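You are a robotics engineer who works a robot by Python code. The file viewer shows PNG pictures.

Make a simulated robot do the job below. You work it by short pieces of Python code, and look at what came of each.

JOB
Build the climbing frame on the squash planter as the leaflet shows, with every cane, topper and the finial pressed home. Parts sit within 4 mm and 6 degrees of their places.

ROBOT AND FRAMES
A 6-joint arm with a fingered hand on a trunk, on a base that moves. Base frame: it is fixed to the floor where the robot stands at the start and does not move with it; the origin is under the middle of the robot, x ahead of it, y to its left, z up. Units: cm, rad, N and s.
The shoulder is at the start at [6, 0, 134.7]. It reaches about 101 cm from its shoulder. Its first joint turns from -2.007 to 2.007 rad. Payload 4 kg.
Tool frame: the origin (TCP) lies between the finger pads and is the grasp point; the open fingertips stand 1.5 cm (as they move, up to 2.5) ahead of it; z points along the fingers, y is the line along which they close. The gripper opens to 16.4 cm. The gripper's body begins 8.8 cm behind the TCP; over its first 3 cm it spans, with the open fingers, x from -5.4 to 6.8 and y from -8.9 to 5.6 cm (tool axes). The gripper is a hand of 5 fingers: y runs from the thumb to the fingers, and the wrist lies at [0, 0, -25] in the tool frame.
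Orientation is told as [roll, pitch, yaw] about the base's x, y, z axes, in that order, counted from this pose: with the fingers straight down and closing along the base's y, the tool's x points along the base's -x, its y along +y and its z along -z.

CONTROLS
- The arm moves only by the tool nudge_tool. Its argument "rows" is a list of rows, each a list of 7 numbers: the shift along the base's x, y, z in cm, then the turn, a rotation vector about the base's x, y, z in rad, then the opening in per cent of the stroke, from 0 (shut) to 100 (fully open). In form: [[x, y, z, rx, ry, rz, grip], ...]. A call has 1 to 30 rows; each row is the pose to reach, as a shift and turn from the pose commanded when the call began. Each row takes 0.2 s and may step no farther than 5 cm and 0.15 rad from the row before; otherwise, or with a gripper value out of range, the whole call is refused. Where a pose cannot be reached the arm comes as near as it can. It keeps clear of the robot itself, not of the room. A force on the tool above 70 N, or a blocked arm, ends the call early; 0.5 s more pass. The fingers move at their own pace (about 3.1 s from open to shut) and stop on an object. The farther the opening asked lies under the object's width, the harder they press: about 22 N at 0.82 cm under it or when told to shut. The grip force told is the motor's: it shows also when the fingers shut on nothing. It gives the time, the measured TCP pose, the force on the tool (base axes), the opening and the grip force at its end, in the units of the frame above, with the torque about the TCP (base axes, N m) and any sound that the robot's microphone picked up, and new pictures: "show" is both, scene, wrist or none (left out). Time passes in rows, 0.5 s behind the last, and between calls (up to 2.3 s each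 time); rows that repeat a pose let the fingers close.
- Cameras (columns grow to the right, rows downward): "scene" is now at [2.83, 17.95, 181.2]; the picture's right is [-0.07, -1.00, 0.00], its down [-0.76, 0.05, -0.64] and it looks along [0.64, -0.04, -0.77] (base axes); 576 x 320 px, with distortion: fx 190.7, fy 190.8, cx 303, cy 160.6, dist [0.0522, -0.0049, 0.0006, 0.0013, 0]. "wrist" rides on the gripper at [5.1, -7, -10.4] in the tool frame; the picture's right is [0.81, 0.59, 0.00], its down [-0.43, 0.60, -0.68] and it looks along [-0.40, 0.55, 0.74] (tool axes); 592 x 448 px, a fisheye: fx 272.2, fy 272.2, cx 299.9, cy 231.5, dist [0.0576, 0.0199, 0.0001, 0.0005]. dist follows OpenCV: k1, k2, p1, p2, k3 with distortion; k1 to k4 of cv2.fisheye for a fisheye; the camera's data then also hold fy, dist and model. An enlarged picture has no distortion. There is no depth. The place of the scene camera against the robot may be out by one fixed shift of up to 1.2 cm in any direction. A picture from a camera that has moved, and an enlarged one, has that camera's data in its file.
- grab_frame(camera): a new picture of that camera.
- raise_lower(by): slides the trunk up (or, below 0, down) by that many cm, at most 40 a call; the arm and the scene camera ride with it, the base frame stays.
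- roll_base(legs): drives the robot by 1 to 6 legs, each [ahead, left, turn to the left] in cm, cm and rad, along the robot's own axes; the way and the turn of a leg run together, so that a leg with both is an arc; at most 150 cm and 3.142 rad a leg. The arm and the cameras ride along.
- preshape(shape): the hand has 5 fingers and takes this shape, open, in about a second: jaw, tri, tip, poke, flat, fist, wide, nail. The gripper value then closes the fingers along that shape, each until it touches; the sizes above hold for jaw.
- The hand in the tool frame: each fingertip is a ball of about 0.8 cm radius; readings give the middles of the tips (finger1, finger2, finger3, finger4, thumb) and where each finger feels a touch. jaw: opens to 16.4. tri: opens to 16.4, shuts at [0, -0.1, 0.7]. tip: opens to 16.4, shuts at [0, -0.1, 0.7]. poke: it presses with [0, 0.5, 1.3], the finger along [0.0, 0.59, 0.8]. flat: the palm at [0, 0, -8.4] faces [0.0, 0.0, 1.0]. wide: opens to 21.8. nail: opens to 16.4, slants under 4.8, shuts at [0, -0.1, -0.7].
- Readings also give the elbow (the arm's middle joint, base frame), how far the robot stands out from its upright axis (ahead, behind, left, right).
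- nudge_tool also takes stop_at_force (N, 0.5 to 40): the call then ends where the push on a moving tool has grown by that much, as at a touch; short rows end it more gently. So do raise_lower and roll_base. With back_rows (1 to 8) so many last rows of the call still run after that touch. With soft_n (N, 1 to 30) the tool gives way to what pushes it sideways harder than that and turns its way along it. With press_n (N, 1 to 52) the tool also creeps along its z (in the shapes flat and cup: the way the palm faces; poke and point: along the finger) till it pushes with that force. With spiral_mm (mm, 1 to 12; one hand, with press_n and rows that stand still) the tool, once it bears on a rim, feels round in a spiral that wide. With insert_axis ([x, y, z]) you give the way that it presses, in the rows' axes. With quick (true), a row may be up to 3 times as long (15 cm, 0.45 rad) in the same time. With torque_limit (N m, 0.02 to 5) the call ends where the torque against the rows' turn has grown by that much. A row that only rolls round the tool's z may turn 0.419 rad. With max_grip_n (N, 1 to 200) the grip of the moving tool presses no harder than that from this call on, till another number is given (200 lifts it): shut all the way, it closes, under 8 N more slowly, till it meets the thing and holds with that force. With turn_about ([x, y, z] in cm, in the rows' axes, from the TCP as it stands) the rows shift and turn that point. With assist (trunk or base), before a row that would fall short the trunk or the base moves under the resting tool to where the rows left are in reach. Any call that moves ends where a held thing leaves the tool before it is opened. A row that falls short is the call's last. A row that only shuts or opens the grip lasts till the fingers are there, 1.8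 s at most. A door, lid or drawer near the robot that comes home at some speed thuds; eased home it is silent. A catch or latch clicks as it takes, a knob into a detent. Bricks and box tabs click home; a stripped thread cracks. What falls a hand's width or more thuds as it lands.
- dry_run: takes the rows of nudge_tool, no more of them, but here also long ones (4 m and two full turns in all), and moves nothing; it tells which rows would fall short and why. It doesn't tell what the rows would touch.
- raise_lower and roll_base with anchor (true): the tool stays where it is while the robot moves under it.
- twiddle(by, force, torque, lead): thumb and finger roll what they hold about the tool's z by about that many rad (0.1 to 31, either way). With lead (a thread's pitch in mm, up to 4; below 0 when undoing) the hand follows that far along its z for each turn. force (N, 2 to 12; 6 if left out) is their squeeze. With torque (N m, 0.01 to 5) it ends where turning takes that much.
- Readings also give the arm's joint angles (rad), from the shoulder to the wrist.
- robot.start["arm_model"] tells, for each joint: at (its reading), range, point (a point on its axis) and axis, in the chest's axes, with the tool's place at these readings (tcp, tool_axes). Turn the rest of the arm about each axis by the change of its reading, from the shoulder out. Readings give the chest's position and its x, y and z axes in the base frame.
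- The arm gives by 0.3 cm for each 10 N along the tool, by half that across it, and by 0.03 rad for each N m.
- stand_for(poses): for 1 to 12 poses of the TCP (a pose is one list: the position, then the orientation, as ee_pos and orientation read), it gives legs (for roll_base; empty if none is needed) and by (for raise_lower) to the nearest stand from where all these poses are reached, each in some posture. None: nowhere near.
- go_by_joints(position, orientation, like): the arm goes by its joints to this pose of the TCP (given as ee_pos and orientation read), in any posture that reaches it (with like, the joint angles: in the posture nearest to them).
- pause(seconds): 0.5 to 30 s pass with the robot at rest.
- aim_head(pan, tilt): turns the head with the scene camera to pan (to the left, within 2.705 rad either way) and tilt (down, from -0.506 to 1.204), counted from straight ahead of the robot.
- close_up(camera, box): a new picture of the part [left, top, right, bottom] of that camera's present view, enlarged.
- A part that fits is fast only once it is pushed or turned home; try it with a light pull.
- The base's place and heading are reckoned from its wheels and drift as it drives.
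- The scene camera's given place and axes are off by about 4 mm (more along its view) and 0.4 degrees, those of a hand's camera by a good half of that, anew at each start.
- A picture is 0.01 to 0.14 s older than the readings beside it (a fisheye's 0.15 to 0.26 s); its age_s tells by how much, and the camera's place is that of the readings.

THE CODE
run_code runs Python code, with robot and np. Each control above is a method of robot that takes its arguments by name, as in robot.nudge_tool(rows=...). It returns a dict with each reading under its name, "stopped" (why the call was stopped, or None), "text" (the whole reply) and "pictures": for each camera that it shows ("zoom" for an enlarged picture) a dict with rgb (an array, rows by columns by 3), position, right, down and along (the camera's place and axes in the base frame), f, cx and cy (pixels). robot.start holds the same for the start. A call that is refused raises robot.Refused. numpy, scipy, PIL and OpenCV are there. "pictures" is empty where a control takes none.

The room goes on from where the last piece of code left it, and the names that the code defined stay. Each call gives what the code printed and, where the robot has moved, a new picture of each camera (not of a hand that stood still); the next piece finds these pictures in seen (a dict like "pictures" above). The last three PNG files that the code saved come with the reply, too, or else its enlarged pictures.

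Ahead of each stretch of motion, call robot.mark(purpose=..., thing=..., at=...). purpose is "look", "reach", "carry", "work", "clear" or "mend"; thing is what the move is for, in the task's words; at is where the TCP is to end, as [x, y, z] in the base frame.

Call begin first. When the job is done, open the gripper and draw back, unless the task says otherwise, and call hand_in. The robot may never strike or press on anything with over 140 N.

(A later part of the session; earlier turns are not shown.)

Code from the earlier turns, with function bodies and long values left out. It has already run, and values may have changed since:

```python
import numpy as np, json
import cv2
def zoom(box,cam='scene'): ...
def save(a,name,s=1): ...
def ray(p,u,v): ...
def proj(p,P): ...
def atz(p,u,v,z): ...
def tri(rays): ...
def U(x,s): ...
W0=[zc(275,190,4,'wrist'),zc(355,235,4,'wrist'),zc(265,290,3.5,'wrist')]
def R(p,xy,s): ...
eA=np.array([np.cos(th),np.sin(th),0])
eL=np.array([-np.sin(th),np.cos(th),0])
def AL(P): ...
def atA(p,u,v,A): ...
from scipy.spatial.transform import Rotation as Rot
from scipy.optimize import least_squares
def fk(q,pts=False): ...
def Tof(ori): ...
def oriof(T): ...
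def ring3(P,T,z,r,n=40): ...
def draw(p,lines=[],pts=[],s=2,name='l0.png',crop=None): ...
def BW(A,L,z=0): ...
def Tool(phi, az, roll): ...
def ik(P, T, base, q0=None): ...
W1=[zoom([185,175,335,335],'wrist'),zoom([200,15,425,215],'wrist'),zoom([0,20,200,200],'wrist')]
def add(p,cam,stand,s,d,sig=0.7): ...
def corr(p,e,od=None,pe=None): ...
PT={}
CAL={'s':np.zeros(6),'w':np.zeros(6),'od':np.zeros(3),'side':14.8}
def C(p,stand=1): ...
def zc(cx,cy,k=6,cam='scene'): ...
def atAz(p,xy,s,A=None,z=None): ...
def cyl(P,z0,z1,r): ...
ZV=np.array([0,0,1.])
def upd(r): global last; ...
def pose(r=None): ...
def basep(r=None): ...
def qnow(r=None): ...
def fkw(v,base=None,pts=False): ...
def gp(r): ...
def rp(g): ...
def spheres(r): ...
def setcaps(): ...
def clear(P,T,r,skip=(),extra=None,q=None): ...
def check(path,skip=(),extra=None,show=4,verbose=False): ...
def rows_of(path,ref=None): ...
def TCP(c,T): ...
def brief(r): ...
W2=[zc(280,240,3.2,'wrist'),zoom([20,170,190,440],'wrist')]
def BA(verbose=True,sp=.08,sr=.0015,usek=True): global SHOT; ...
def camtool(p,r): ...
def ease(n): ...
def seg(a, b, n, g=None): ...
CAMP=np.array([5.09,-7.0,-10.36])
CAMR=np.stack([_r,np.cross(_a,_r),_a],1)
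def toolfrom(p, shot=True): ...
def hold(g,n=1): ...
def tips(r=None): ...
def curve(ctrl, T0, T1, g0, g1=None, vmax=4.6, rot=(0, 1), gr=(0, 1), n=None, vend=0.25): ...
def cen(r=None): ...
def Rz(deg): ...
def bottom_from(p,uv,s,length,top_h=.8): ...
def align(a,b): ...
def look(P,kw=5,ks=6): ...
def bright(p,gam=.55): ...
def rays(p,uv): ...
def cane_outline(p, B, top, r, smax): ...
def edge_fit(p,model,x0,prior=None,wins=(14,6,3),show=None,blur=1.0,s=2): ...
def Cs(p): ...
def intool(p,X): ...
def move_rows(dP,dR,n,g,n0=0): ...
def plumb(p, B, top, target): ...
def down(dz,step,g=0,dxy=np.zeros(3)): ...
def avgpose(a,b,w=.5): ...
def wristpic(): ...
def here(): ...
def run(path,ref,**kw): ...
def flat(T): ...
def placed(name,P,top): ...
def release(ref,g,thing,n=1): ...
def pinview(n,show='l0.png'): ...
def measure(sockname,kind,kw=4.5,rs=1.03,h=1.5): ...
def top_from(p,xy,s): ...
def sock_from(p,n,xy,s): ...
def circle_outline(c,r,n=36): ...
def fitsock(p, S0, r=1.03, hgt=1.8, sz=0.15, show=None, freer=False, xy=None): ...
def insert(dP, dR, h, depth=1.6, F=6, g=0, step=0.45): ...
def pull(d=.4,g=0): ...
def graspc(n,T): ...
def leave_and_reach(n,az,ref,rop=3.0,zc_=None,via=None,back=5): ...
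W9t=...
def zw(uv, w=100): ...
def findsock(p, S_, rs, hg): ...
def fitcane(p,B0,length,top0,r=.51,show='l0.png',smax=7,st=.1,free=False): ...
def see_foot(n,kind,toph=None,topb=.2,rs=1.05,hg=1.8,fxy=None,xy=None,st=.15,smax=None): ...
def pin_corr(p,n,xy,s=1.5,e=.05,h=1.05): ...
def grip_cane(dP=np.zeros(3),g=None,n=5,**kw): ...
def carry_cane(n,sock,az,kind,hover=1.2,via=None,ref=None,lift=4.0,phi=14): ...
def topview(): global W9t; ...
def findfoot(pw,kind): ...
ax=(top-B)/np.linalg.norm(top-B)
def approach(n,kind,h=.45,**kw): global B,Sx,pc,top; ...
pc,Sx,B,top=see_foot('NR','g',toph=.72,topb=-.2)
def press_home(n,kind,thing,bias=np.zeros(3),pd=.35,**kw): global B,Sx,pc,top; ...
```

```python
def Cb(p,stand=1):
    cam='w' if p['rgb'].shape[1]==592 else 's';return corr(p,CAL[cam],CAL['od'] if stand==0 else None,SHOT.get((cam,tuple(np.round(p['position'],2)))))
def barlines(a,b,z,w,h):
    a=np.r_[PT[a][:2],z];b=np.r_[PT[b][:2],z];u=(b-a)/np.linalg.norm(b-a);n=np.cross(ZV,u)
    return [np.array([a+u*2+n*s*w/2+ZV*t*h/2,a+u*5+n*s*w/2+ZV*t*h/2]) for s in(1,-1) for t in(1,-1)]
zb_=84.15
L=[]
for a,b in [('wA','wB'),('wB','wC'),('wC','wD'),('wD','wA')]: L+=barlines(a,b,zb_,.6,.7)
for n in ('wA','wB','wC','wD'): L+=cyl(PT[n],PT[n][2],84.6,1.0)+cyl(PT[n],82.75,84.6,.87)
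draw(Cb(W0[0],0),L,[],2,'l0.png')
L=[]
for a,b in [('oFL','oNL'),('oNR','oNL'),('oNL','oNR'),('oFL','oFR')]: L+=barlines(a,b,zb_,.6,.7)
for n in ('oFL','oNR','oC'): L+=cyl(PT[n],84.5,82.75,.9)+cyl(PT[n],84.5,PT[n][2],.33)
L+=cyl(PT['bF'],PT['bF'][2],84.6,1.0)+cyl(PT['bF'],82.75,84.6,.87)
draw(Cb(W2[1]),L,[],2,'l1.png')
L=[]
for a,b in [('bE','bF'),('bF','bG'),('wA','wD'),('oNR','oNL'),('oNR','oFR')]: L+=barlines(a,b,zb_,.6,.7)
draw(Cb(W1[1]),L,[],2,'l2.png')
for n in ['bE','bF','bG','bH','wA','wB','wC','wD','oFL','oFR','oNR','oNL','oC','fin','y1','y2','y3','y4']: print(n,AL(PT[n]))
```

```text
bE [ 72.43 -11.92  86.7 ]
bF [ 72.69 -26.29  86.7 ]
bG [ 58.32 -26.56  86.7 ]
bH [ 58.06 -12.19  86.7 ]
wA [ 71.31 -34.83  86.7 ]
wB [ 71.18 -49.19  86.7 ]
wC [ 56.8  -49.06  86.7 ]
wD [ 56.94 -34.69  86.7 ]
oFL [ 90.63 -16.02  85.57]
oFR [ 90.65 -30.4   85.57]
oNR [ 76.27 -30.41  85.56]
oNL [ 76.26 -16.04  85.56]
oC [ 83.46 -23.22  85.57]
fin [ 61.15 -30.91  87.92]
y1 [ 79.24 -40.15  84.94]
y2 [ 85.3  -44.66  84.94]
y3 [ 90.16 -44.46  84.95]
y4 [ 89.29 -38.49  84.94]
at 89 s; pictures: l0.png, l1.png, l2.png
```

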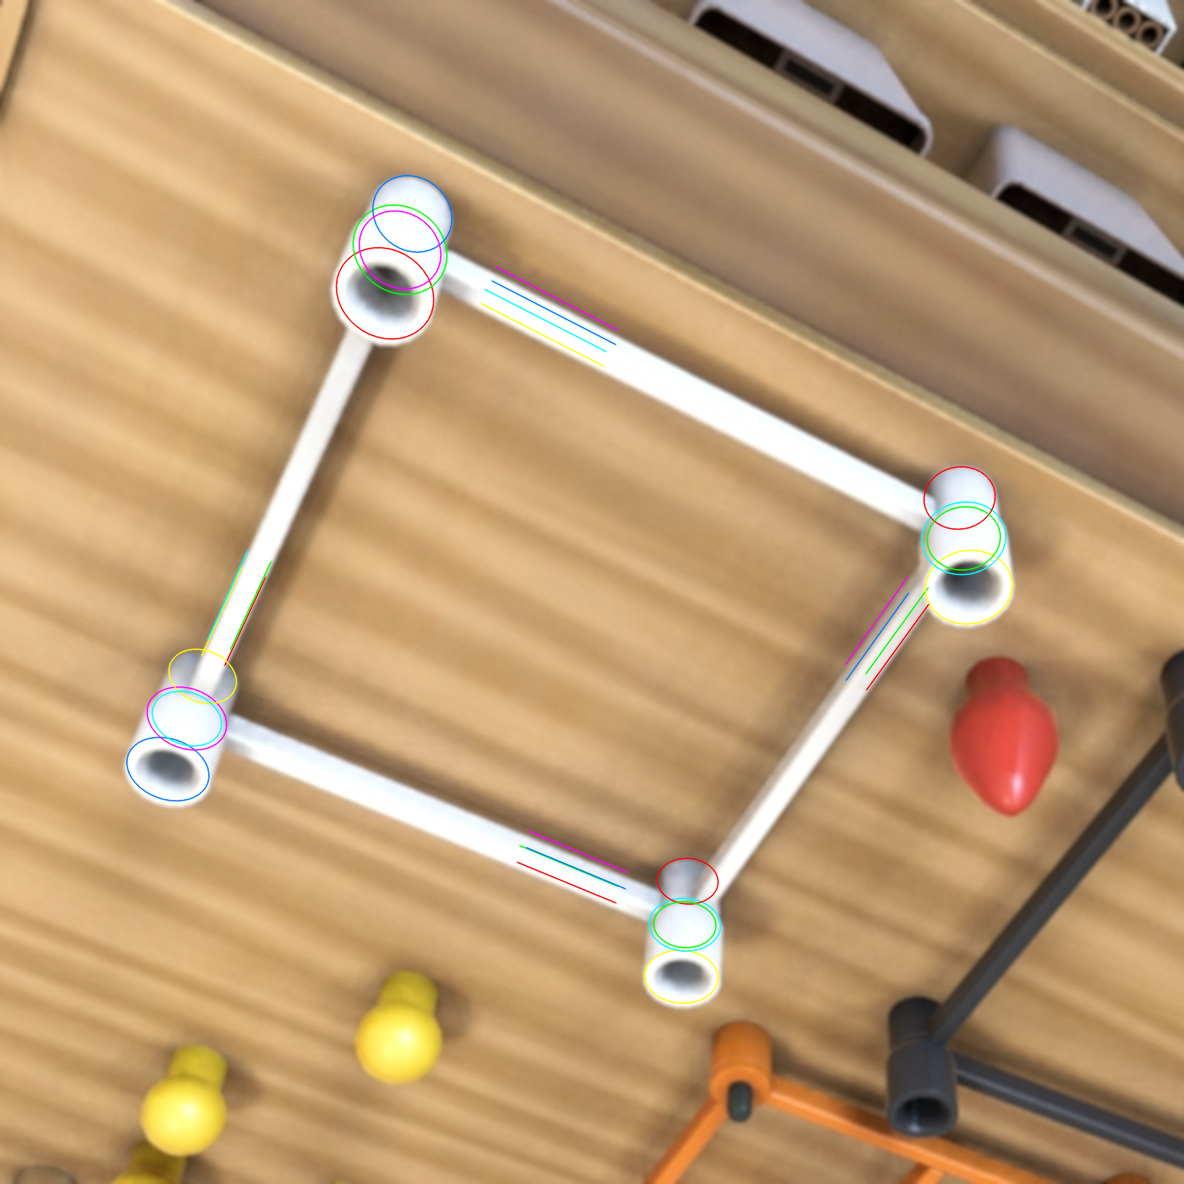

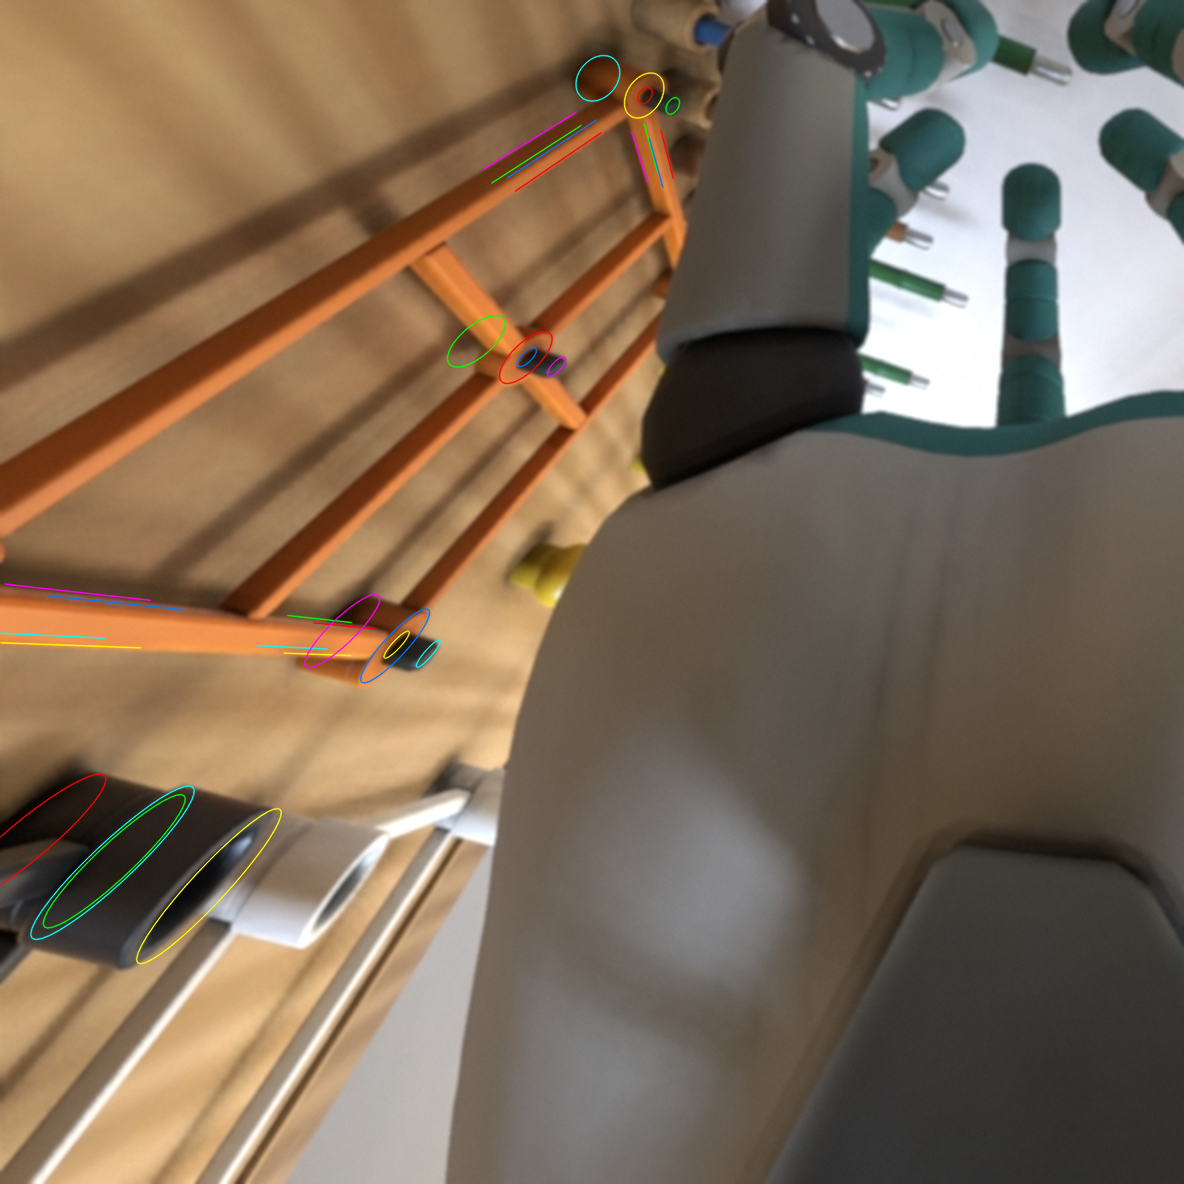

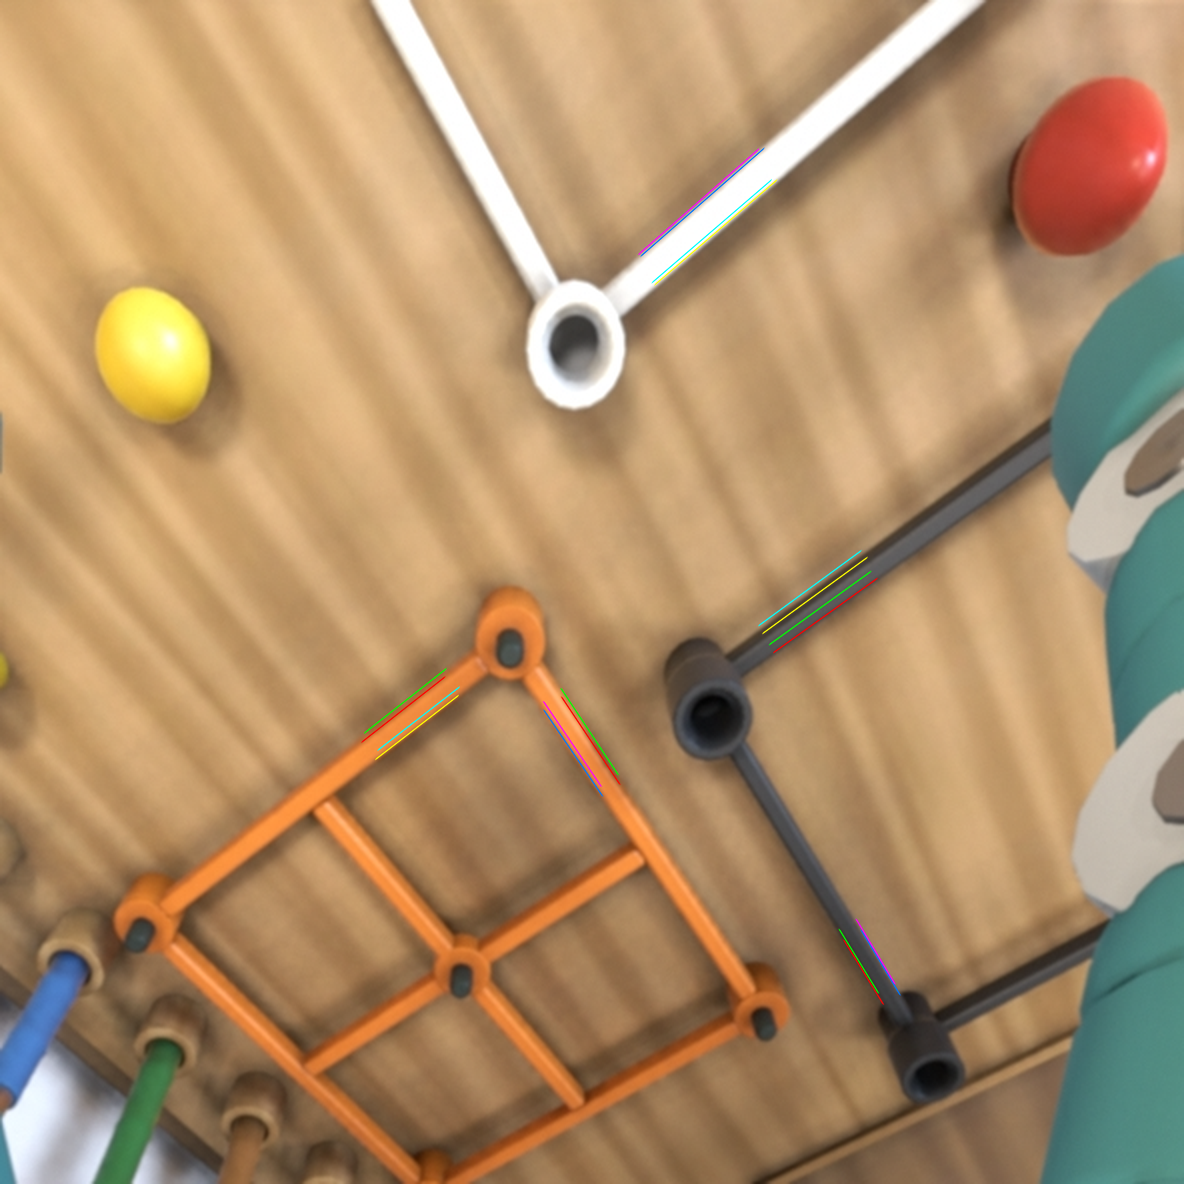

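```python
base_pic=seen['wrist']
def fakecam(P,T):
    Cm=T@CAMR;q=dict(base_pic);q.update(position=P+T@CAMP,right=Cm[:,0],down=Cm[:,1],along=Cm[:,2]);return q
def ringlines(cs,zt):
    L=[]
    for i in range(4):
        a,b=cs[i],cs[(i+1)%4];L.append(np.array([a+(b-a)*t for t in np.linspace(0,1,20)])+ZV*(zt-2.5))
        L.append(ring3(a,np.eye(3),zt,1.0));L.append(ring3(a,np.eye(3),zt-3.95,.87))
    return L
cs=[np.r_[PT[n][:2],0] for n in ('NR','NL','FL','FR')];ims=[]
for az,roll in [(20,54),(45,54),(20,90),(45,90),(45,18),(20,126)]:
    T=Tool(62,az,roll);c=cs[0]+ZV*(112-1.1);q=fakecam(TCP(c,T),T);im=base_pic['rgb'].copy()
    for l in ringlines(cs,112)+[np.array([a+ZV*z for z in np.linspace(100,107.6,8)]) for a in cs]:
        v=(l-q['position'])@q['along'];l=l[v>1]
        if len(l)>1: cv2.polylines(im,[np.round(proj(q,l)).astype(np.int32)],False,(255,255,0),1,cv2.LINE_AA)
    cv2.putText(im,f'{az} {roll}',(5,20),0,.7,(255,255,255),2);ims.append(im)
save(np.vstack([np.hstack(ims[:3]),np.hstack(ims[3:])]),'l0.png')
```

```text
at 89 s; pictures: l0.png
```

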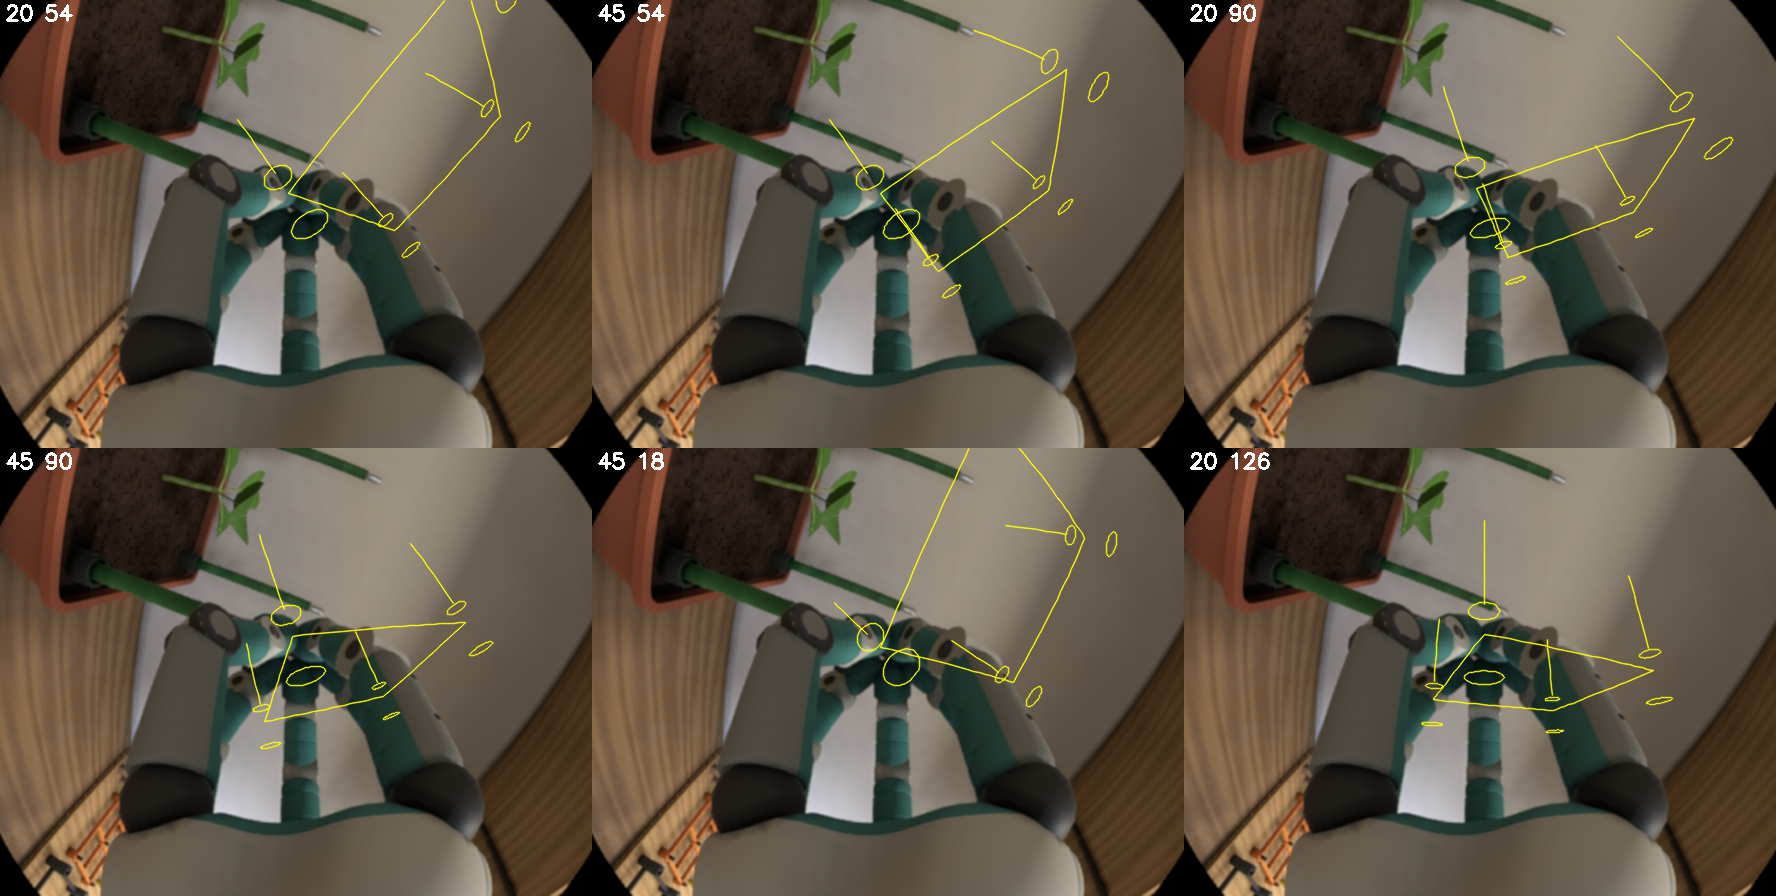

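```python
release(here(),gp(2.9),'green cane');placed('gNR',PT['NR'],107.6)
ref=here();ref=(ref[0]+.2*ZV,ref[1]);P,T=ref;c0=P+.7*T[:,2]
yawP=np.degrees(np.arctan2((PT['FL']+PT['FR']-PT['NL']-PT['NR'])@eL,(PT['FL']+PT['FR']-PT['NL']-PT['NR'])@eA))
yawB=np.degrees(np.arctan2((PT['bE']+PT['bF']-PT['bH']-PT['bG'])@eL,(PT['bE']+PT['bF']-PT['bH']-PT['bG'])@eA));print(yawP,yawB)
Tb=Tool(60,-55+yawB,54);cb=np.r_[PT['bH'][:2],85.55]
path=curve([c0,c0-5*flat(T)+ZV,BW(68,15,105),cb+BW(0,4,11),cb+4.0*ZV],T,Tb,gp(2.9),rot=(.1,.92))
Q=check(path,verbose=True)
print(robot.dry_run(rows=rows_of(path,ref))['text'])
```

```text
t 90.6 stopped None tipsC [ 76.47  32.23 106.84] F(A,L,z) [ 0.18 -0.09  0.3 ] w 4.21 gf 0.0 q [-0.84  0.71  2.07  0.67 -1.05  0.38]
    mean force: [-0.1, 0.28, -0.03]
    joints allow a turn about the tool's z of: [2.618, -3.316]
-0.880401292999663 1.055807161142721
0 [ 74.61  31.63 107.33] [-0.85  0.69  2.1   0.67 -1.07  0.39] 0.0
1 [ 72.99  30.54 107.5 ] [-0.87  0.66  2.16  0.68 -1.09  0.41] 0.0
2 [ 71.34  28.54 107.46] [-0.87  0.63  2.24  0.67 -1.13  0.44] 0.0
3 [ 69.95  25.63 107.13] [-0.87  0.59  2.31  0.72 -1.13  0.47] 0.0
4 [ 69.08  22.57 106.63] [-0.85  0.55  2.37  0.77 -1.1   0.5 ] 0.0
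5 [ 68.29  19.52 106.01] [-0.84  0.52  2.41  0.84 -1.06  0.52] 0.0
6 [ 67.39  16.54 105.28] [-0.83  0.48  2.45  0.93 -1.01  0.53] 0.0
7 [ 66.4   13.6  104.48] [-0.8   0.44  2.48  1.02 -0.94  0.53] 0.0
8 [ 65.36  10.7  103.62] [-0.78  0.41  2.5   1.12 -0.87  0.51] 0.0
9 [ 64.27   7.84 102.71] [-0.74  0.38  2.52  1.22 -0.8   0.48] 0.0
10 [ 63.14   5.   101.75] [-0.68  0.35  2.53  1.32 -0.74  0.44] 0.0
11 [ 61.99   2.18 100.73] [-0.62  0.33  2.54  1.42 -0.68  0.38] 0.0
12 [60.9  -0.6  99.55] [-0.55  0.33  2.55  1.49 -0.62  0.33] 0.0
13 [59.91 -3.33 98.15] [-0.47  0.34  2.55  1.54 -0.57  0.29] 0.0
14 [59.05 -5.97 96.48] [-0.38  0.38  2.55  1.55 -0.53  0.27] 0.0
15 [58.38 -8.43 94.48] [-0.3   0.43  2.54  1.51 -0.5   0.3 ] 0.0
16 [ 58.02 -10.18  92.64] [-0.24  0.49  2.53  1.39 -0.49  0.4 ] 0.0
17 [ 57.88 -11.29  91.15] [-0.2   0.55  2.53  1.26 -0.5   0.5 ] 0.0
18 [ 57.85 -11.91  90.16] [-0.18  0.58  2.52  1.19 -0.51  0.55] 0.0
rows 19 max dq 0.13 ik err 0.0 min|q5| 0.49 q end [-0.18  0.58  2.52  1.19 -0.51  0.55] clear [('gNR', (1.2, 0)), ('bH', (1.6, 18)), ('bbar2', (4.3, 18)), ('bbar3', (4.3, 18))]
every row is in reach
fingertips at the last pose, as now bent (base frame): [[59.6, 16.0, 90.1], [59.8, 12.7, 91.1], [57.0, 11.1, 90.2], [55.1, 13.4, 88.5], [56.6, 16.5, 88.4]]
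at 91 s; pictures: scene, wrist
```

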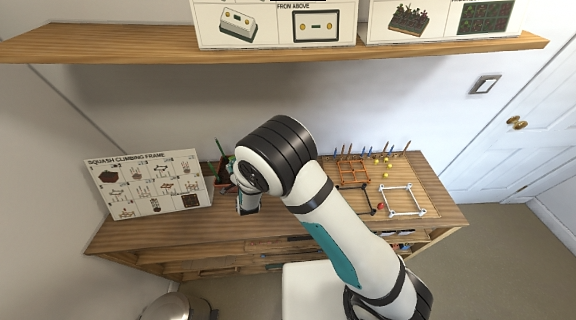

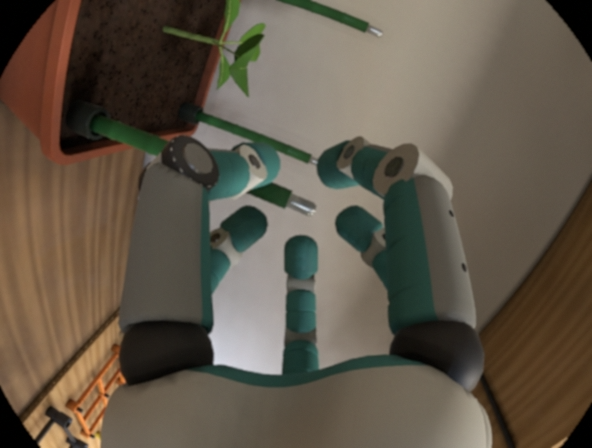

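```python
path=curve([c0,c0-4.5*flat(T)+ZV,BW(73,15,104),cb+BW(5,4,11),cb+BW(0,0,5.5),cb+3.5*ZV],T,Tb,gp(2.9),rot=(.1,.92))
Q=check(path)
Tp=Tool(60,35+yawP,54);cp=np.r_[PT['NR'][:2],111.2]
p2=curve([cb,cb+5*ZV,cb+BW(6,2,14),BW(72,8,114),cp+BW(0,-3,3),cp],Tb,Tp,0,rot=(.15,.85))
q=ik(TCP(cb,Tb),Tb,basep(),Q[-1])[0]
for P_,T_,g in p2: q,e=ik(P_,T_,basep(),q);print(AL(P_),q,round(e,2))
robot.mark(purpose='reach',thing='black ring',at=TCP(cb,Tb).tolist())
run(path,ref)
```

```text
rows 19 max dq 0.13 ik err 0.0 min|q5| 0.48 q end [-0.18  0.6   2.51  1.17 -0.51  0.58] clear [('gNR', (1.2, 0)), ('bH', (1.3, 18)), ('bbar2', (3.8, 18)), ('bbar3', (3.8, 18))]
[ 57.9  -11.89  87.41] [-0.18  0.69  2.48  1.09 -0.53  0.67] 0.0
[ 58.15 -11.81  89.27] [-0.18  0.62  2.5   1.16 -0.51  0.58] 0.0
[ 58.82 -11.58  91.67] [-0.19  0.53  2.51  1.3  -0.49  0.43] 0.0
[ 60.12 -11.15  94.48] [-0.19  0.44  2.5   1.5  -0.47  0.21] 0.0
[ 61.75 -10.44  97.05] [-0.2   0.37  2.48  1.64 -0.46  0.01] 0.0
[63.2  -9.04 99.42] [-0.22  0.3   2.46  1.75 -0.45 -0.18] 0.0
[ 64.49  -7.25 101.61] [-0.24  0.25  2.45  1.85 -0.44 -0.35] 0.0
[ 65.66  -5.23 103.66] [-0.26  0.2   2.43  1.94 -0.42 -0.53] 0.0
[ 66.74  -3.08 105.61] [-0.29  0.15  2.42  2.03 -0.4  -0.73] 0.0
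[ 67.76  -0.84 107.49] [-0.31  0.11  2.39  2.14 -0.38 -0.94] 0.0
[ 68.75   1.52 109.23] [-0.32  0.09  2.36  2.28 -0.35 -1.19] 0.0
[ 69.72   4.01 110.79] [-0.34  0.07  2.33  2.44 -0.33 -1.45] 0.0
[ 70.67   6.64 112.12] [-0.35  0.07  2.28  2.62 -0.32 -1.73] 0.0
[ 71.59   9.39 113.19] [-0.37  0.09  2.23  2.8  -0.32 -2.  ] 0.0
[ 72.46  12.26 113.99] [-0.41  0.11  2.18  2.86 -0.33 -2.13] 0.5
[ 73.26  15.21 114.5 ] [-0.46  0.15  2.13  2.86 -0.34 -2.19] 1.19
[ 74.    18.22 114.7 ] [-0.5   0.19  2.08  2.86 -0.34 -2.23] 1.75
[ 74.69  21.26 114.68] [-0.54  0.24  2.02  2.86 -0.34 -2.26] 2.16
[ 75.33  24.31 114.47] [-0.58  0.29  1.95  2.86 -0.36 -2.26] 2.23
[ 75.89  27.35 114.  ] [-0.62  0.35  1.88  2.86 -0.37 -2.24] 1.94
[ 76.26  29.68 113.31] [-0.64  0.4   1.83  2.86 -0.38 -2.21] 1.71
[ 76.43  31.27 112.51] [-0.66  0.43  1.79  2.86 -0.38 -2.2 ] 1.53
[ 76.47  32.14 111.81] [-0.67  0.46  1.77  2.86 -0.38 -2.19] 1.41
t 94.9 stopped None tipsC [ 57.99 -12.21  89.33] F(A,L,z) [ 0.55 -0.48  0.2 ] w 4.26 gf 0.0 q [-0.19  0.59  2.52  1.16 -0.52  0.59]
    joints allow a turn about the tool's z of: [2.443, -3.491]
at 95 s; pictures: scene, wrist
```

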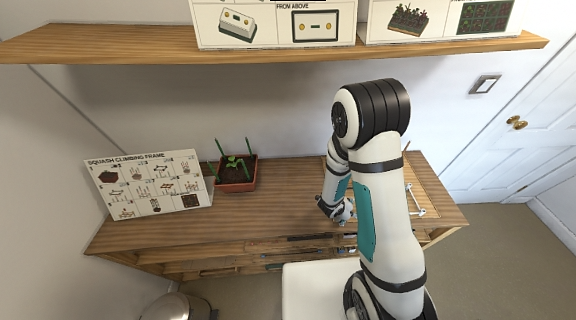

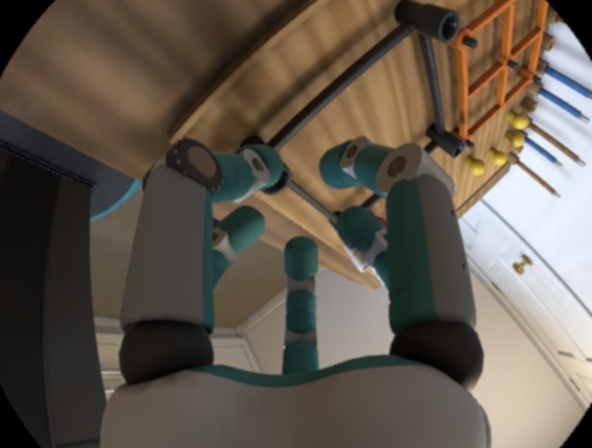

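```python
for az,roll,z in [(15,72,111.2),(15,72,125.3),(10,72,125.3),(5,72,125.3)]:
    Tp=Tool(60,az+yawP,roll);cp=np.r_[PT['NR'][:2],z];s=[s for s in ik(TCP(cp,Tp),Tp,basep())];print(az,z,s,[round(clear(TCP(cp,Tp),Tp,1.8,q=x)['shelf'],1) for x in s])
Tb=Tool(60,-76+yawB,72);print(ik(TCP(cb,Tb),Tb,basep(),qnow()))
Wa=zoom([215,110,325,220],'wrist');Wb=zoom([385,0,490,165],'wrist')
draw(bright(Cs(Wa)),cyl(PT['bH'],PT['bH'][2],84.6,1.02)+cyl(PT['bH'],82.75,82.75,.87),[],1.5,'l0.png')
draw(bright(Cs(Wb)),cyl(PT['bE'],PT['bH'][2],84.6,1.02)+cyl(PT['bE'],82.75,82.75,.87)+cyl(PT['bF'],PT['bH'][2],84.6,1.02)+cyl(PT['bF'],82.75,82.75,.87),[PT['oNL']],2,'l1.png')
```

```text
15 111.2 [array([-0.72,  0.49,  1.71,  2.67, -0.52, -2.  ]), array([-0.72,  0.49,  1.71, -0.47,  0.52,  1.15])] [np.float64(11.5), np.float64(11.5)]
15 125.3 [array([-0.72,  0.34,  1.55,  2.82, -0.8 , -2.19]), array([-0.72,  0.34,  1.55, -0.32,  0.8 ,  0.95])] [np.float64(3.7), np.float64(3.7)]
10 125.3 [array([-0.73,  0.36,  1.53,  2.77, -0.84, -2.06]), array([-0.73,  0.36,  1.53, -0.37,  0.84,  1.08])] [np.float64(3.9), np.float64(3.9)]
5 125.3 [array([-0.75,  0.38,  1.5 ,  2.73, -0.89, -1.95]), array([-0.75,  0.38,  1.5 , -0.42,  0.89,  1.2 ])] [np.float64(4.1), np.float64(4.1)]
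(array([-0.22,  0.75,  2.34,  1.62, -0.52,  0.21]), np.float64(5.755134696140566e-14))
at 95 s; pictures: l0.png, l1.png
```

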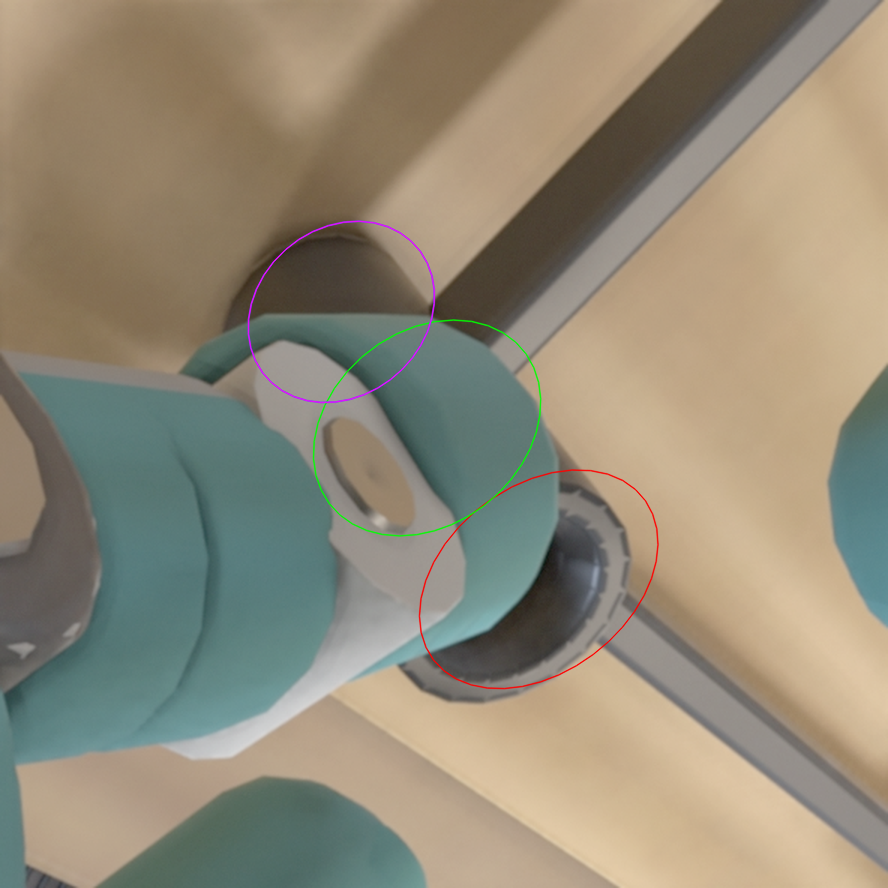

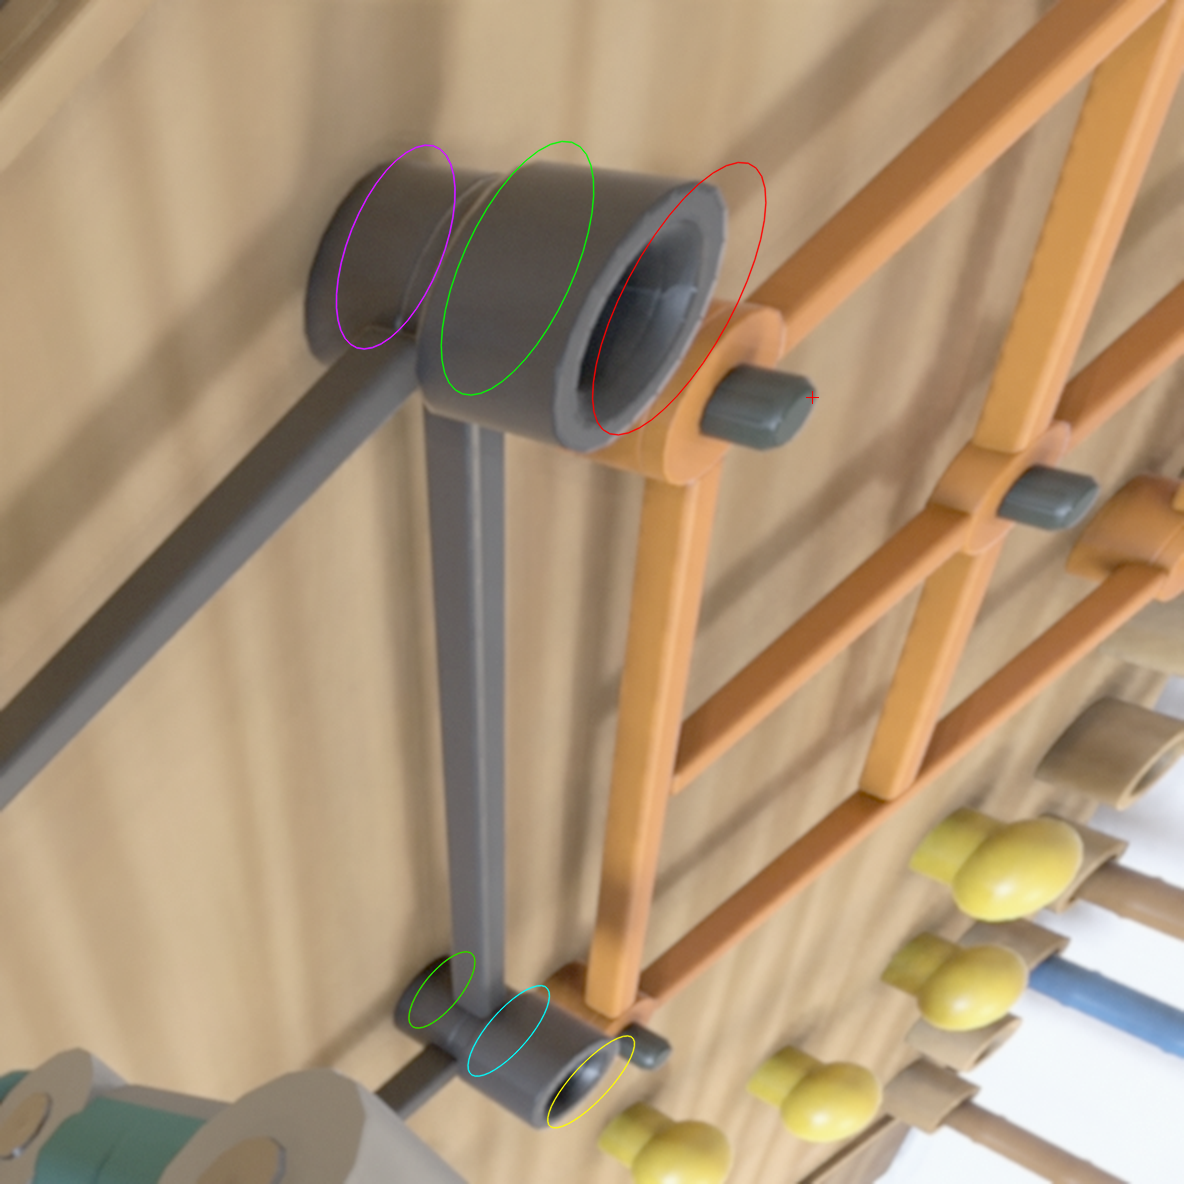

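```python
def shift_from(items):
    # items: (picture, point, pixel difference seen-predicted, scale); the map's shift as the hand sees it
    def f(d): return np.concatenate([(proj(Cs(p),X+d)-proj(Cs(p),X)-np.array(e)/s) for p,X,e,s in items]+[d/.3])
    o=least_squares(f,np.zeros(3));print('shift',AL(o.x),'res',o.fun[:-3].round(1));return o.x
dl=shift_from([(Wa,PT['bH'],(-26,15),1.5),(Wb,PT['bE'],(-38,19),2),(Wb,PT['bF'],(-16,1),2),(Wb,PT['oNL'],(-15,8),2)])
P,T=toolfrom(Wa);Tb=Tool(60,-76+yawB,72);g=gp(2.9)
cg=cb+dl;path=seg((P,T,g),(TCP(cg+2.2*ZV,Tb),Tb,g),2)+seg((TCP(cg+2.2*ZV,Tb),Tb,g),(TCP(cg,Tb),Tb,g),3)
check(path)
run(path,(P,T))
Wa=zoom([235,140,365,270],'wrist');Wb=zoom([420,0,540,185],'wrist')
draw(bright(Cs(Wa)),cyl(PT['bH']+dl,PT['bH'][2]+dl[2],84.6+dl[2],1.02),[],1.5,'l0.png')
```

```text
shift [-0.24 -0.01 -0.11] res [-1.  -1.4  4.8 -0.8  0.9  2.3 -4.2  2.6]
rows 5 max dq 0.27 ik err 0.0 min|q5| 0.51 q end [-0.22  0.75  2.35  1.61 -0.52  0.22] clear [('bench', (0.3, 4)), ('bH', (0.6, 4)), ('bbar3', (0.8, 4)), ('bbar2', (1.4, 4))]
t 96.3 stopped None tipsC [ 57.94 -12.09  85.31] F(A,L,z) [0.17 0.58 0.9 ] w 4.25 gf 0.1 q [-0.23  0.75  2.35  1.62 -0.53  0.23]
    touch: [[2.63, -0.53, 1.53], -, -, -, -]
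    joints allow a turn about the tool's z of: [2.793, -3.142]
at 96 s; pictures: scene, wrist, l0.png
```

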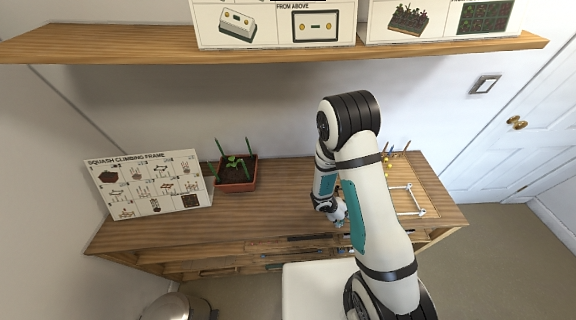

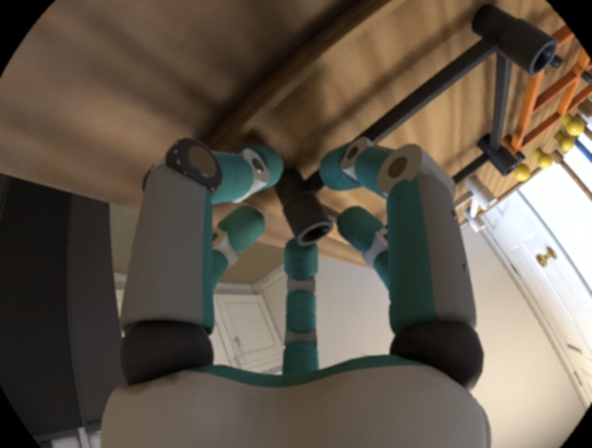

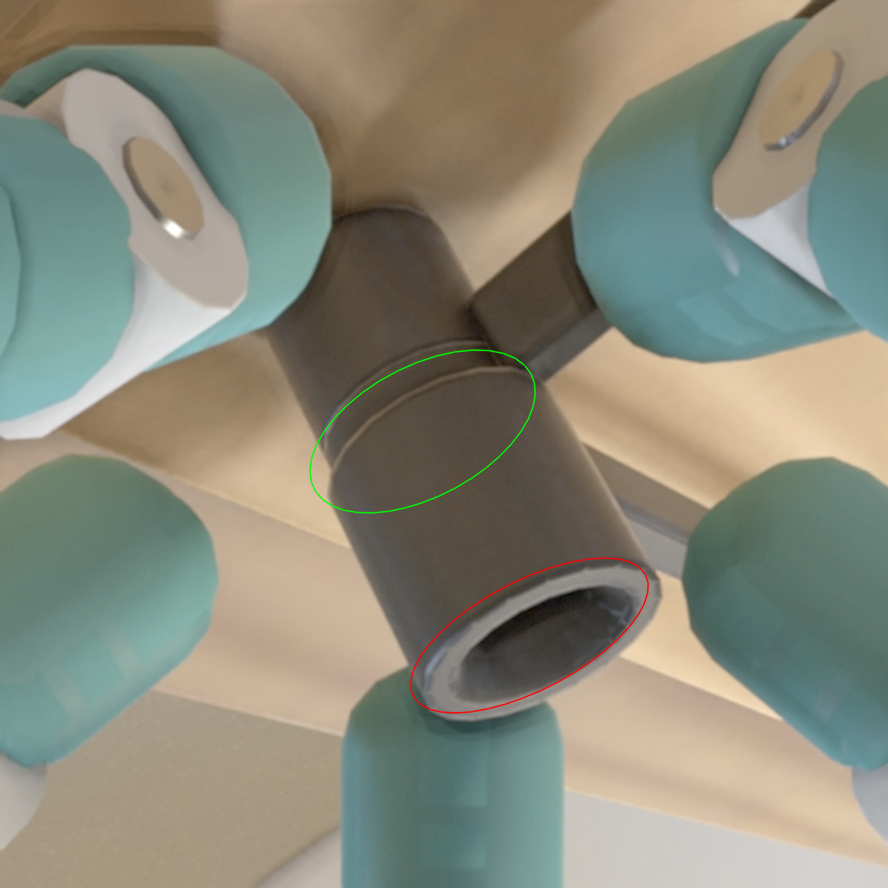

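```python
gf,dP=grip_cane(.3*ZV,g=gp(2.9),n=5,max_grip_n=16)
if gf>9:
    robot.mark(purpose='carry',thing='black ring',at=[*PT['NR'][:2].tolist(),109.7])
    rows=[[0,0,z,0,0,0,0] for z in (.5,1.6,3.2,4.8,6)]
    r=upd(robot.nudge_tool(rows=rows));brief(r);tips();print(r['ft_torque'])
    Wa=zoom([235,140,365,270],'wrist');save(bright(Wa)['rgb'],'l0.png',1.5)
```

```text
t 98.7 stopped None tipsC [ 58.03 -12.13  85.67] F(A,L,z) [ 0.35  0.27 -0.1 ] w 1.67 gf 15.8 q [-0.23  0.74  2.35  1.63 -0.52  0.21]
    mean force: [-0.26, 0.26, 0.69]
    touch: [[0.56, -0.06, 0.62], [0.66, 1.17, 0.38], [-0.77, 1.25, 0.65], [-1.14, -0.29, 0.91], [-0.12, -0.72, 0.74]]
    joints allow a turn about the tool's z of: [2.793, -3.142]
r [1.21 1.71 1.92 1.57 1.04] rel(A,L,z) [array([1.13, 0.44, 0.13]), array([ 1.01, -1.07,  0.87]), array([-1.39, -1.19,  0.6 ]), array([-1.48,  0.42, -0.34]), array([ 0.01,  1.  , -0.34])]
t 100.2 stopped None tipsC [ 57.94 -12.17  91.64] F(A,L,z) [-0.2  -1.12 -0.6 ] w 1.67 gf 16.2 q [-0.23  0.54  2.42  1.85 -0.55 -0.04]
    touch: [[0.61, -0.11, 0.51], [0.74, 1.25, 0.42], [-0.96, 1.39, 0.58], [-1.08, -0.41, 0.82], [-0.23, -0.72, 0.77]]
    joints allow a turn about the tool's z of: [2.967, -2.967]
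r [1.13 1.82 2.01 1.58 1.04] rel(A,L,z) [array([1.06, 0.41, 0.12]), array([ 0.92, -1.25,  0.95]), array([-1.38, -1.3 ,  0.7 ]), array([-1.46,  0.47, -0.4 ]), array([ 0.01,  1.  , -0.34])]
[0.05, 0.05, -0.01]
at 100 s; pictures: scene, wrist, l0.png
```

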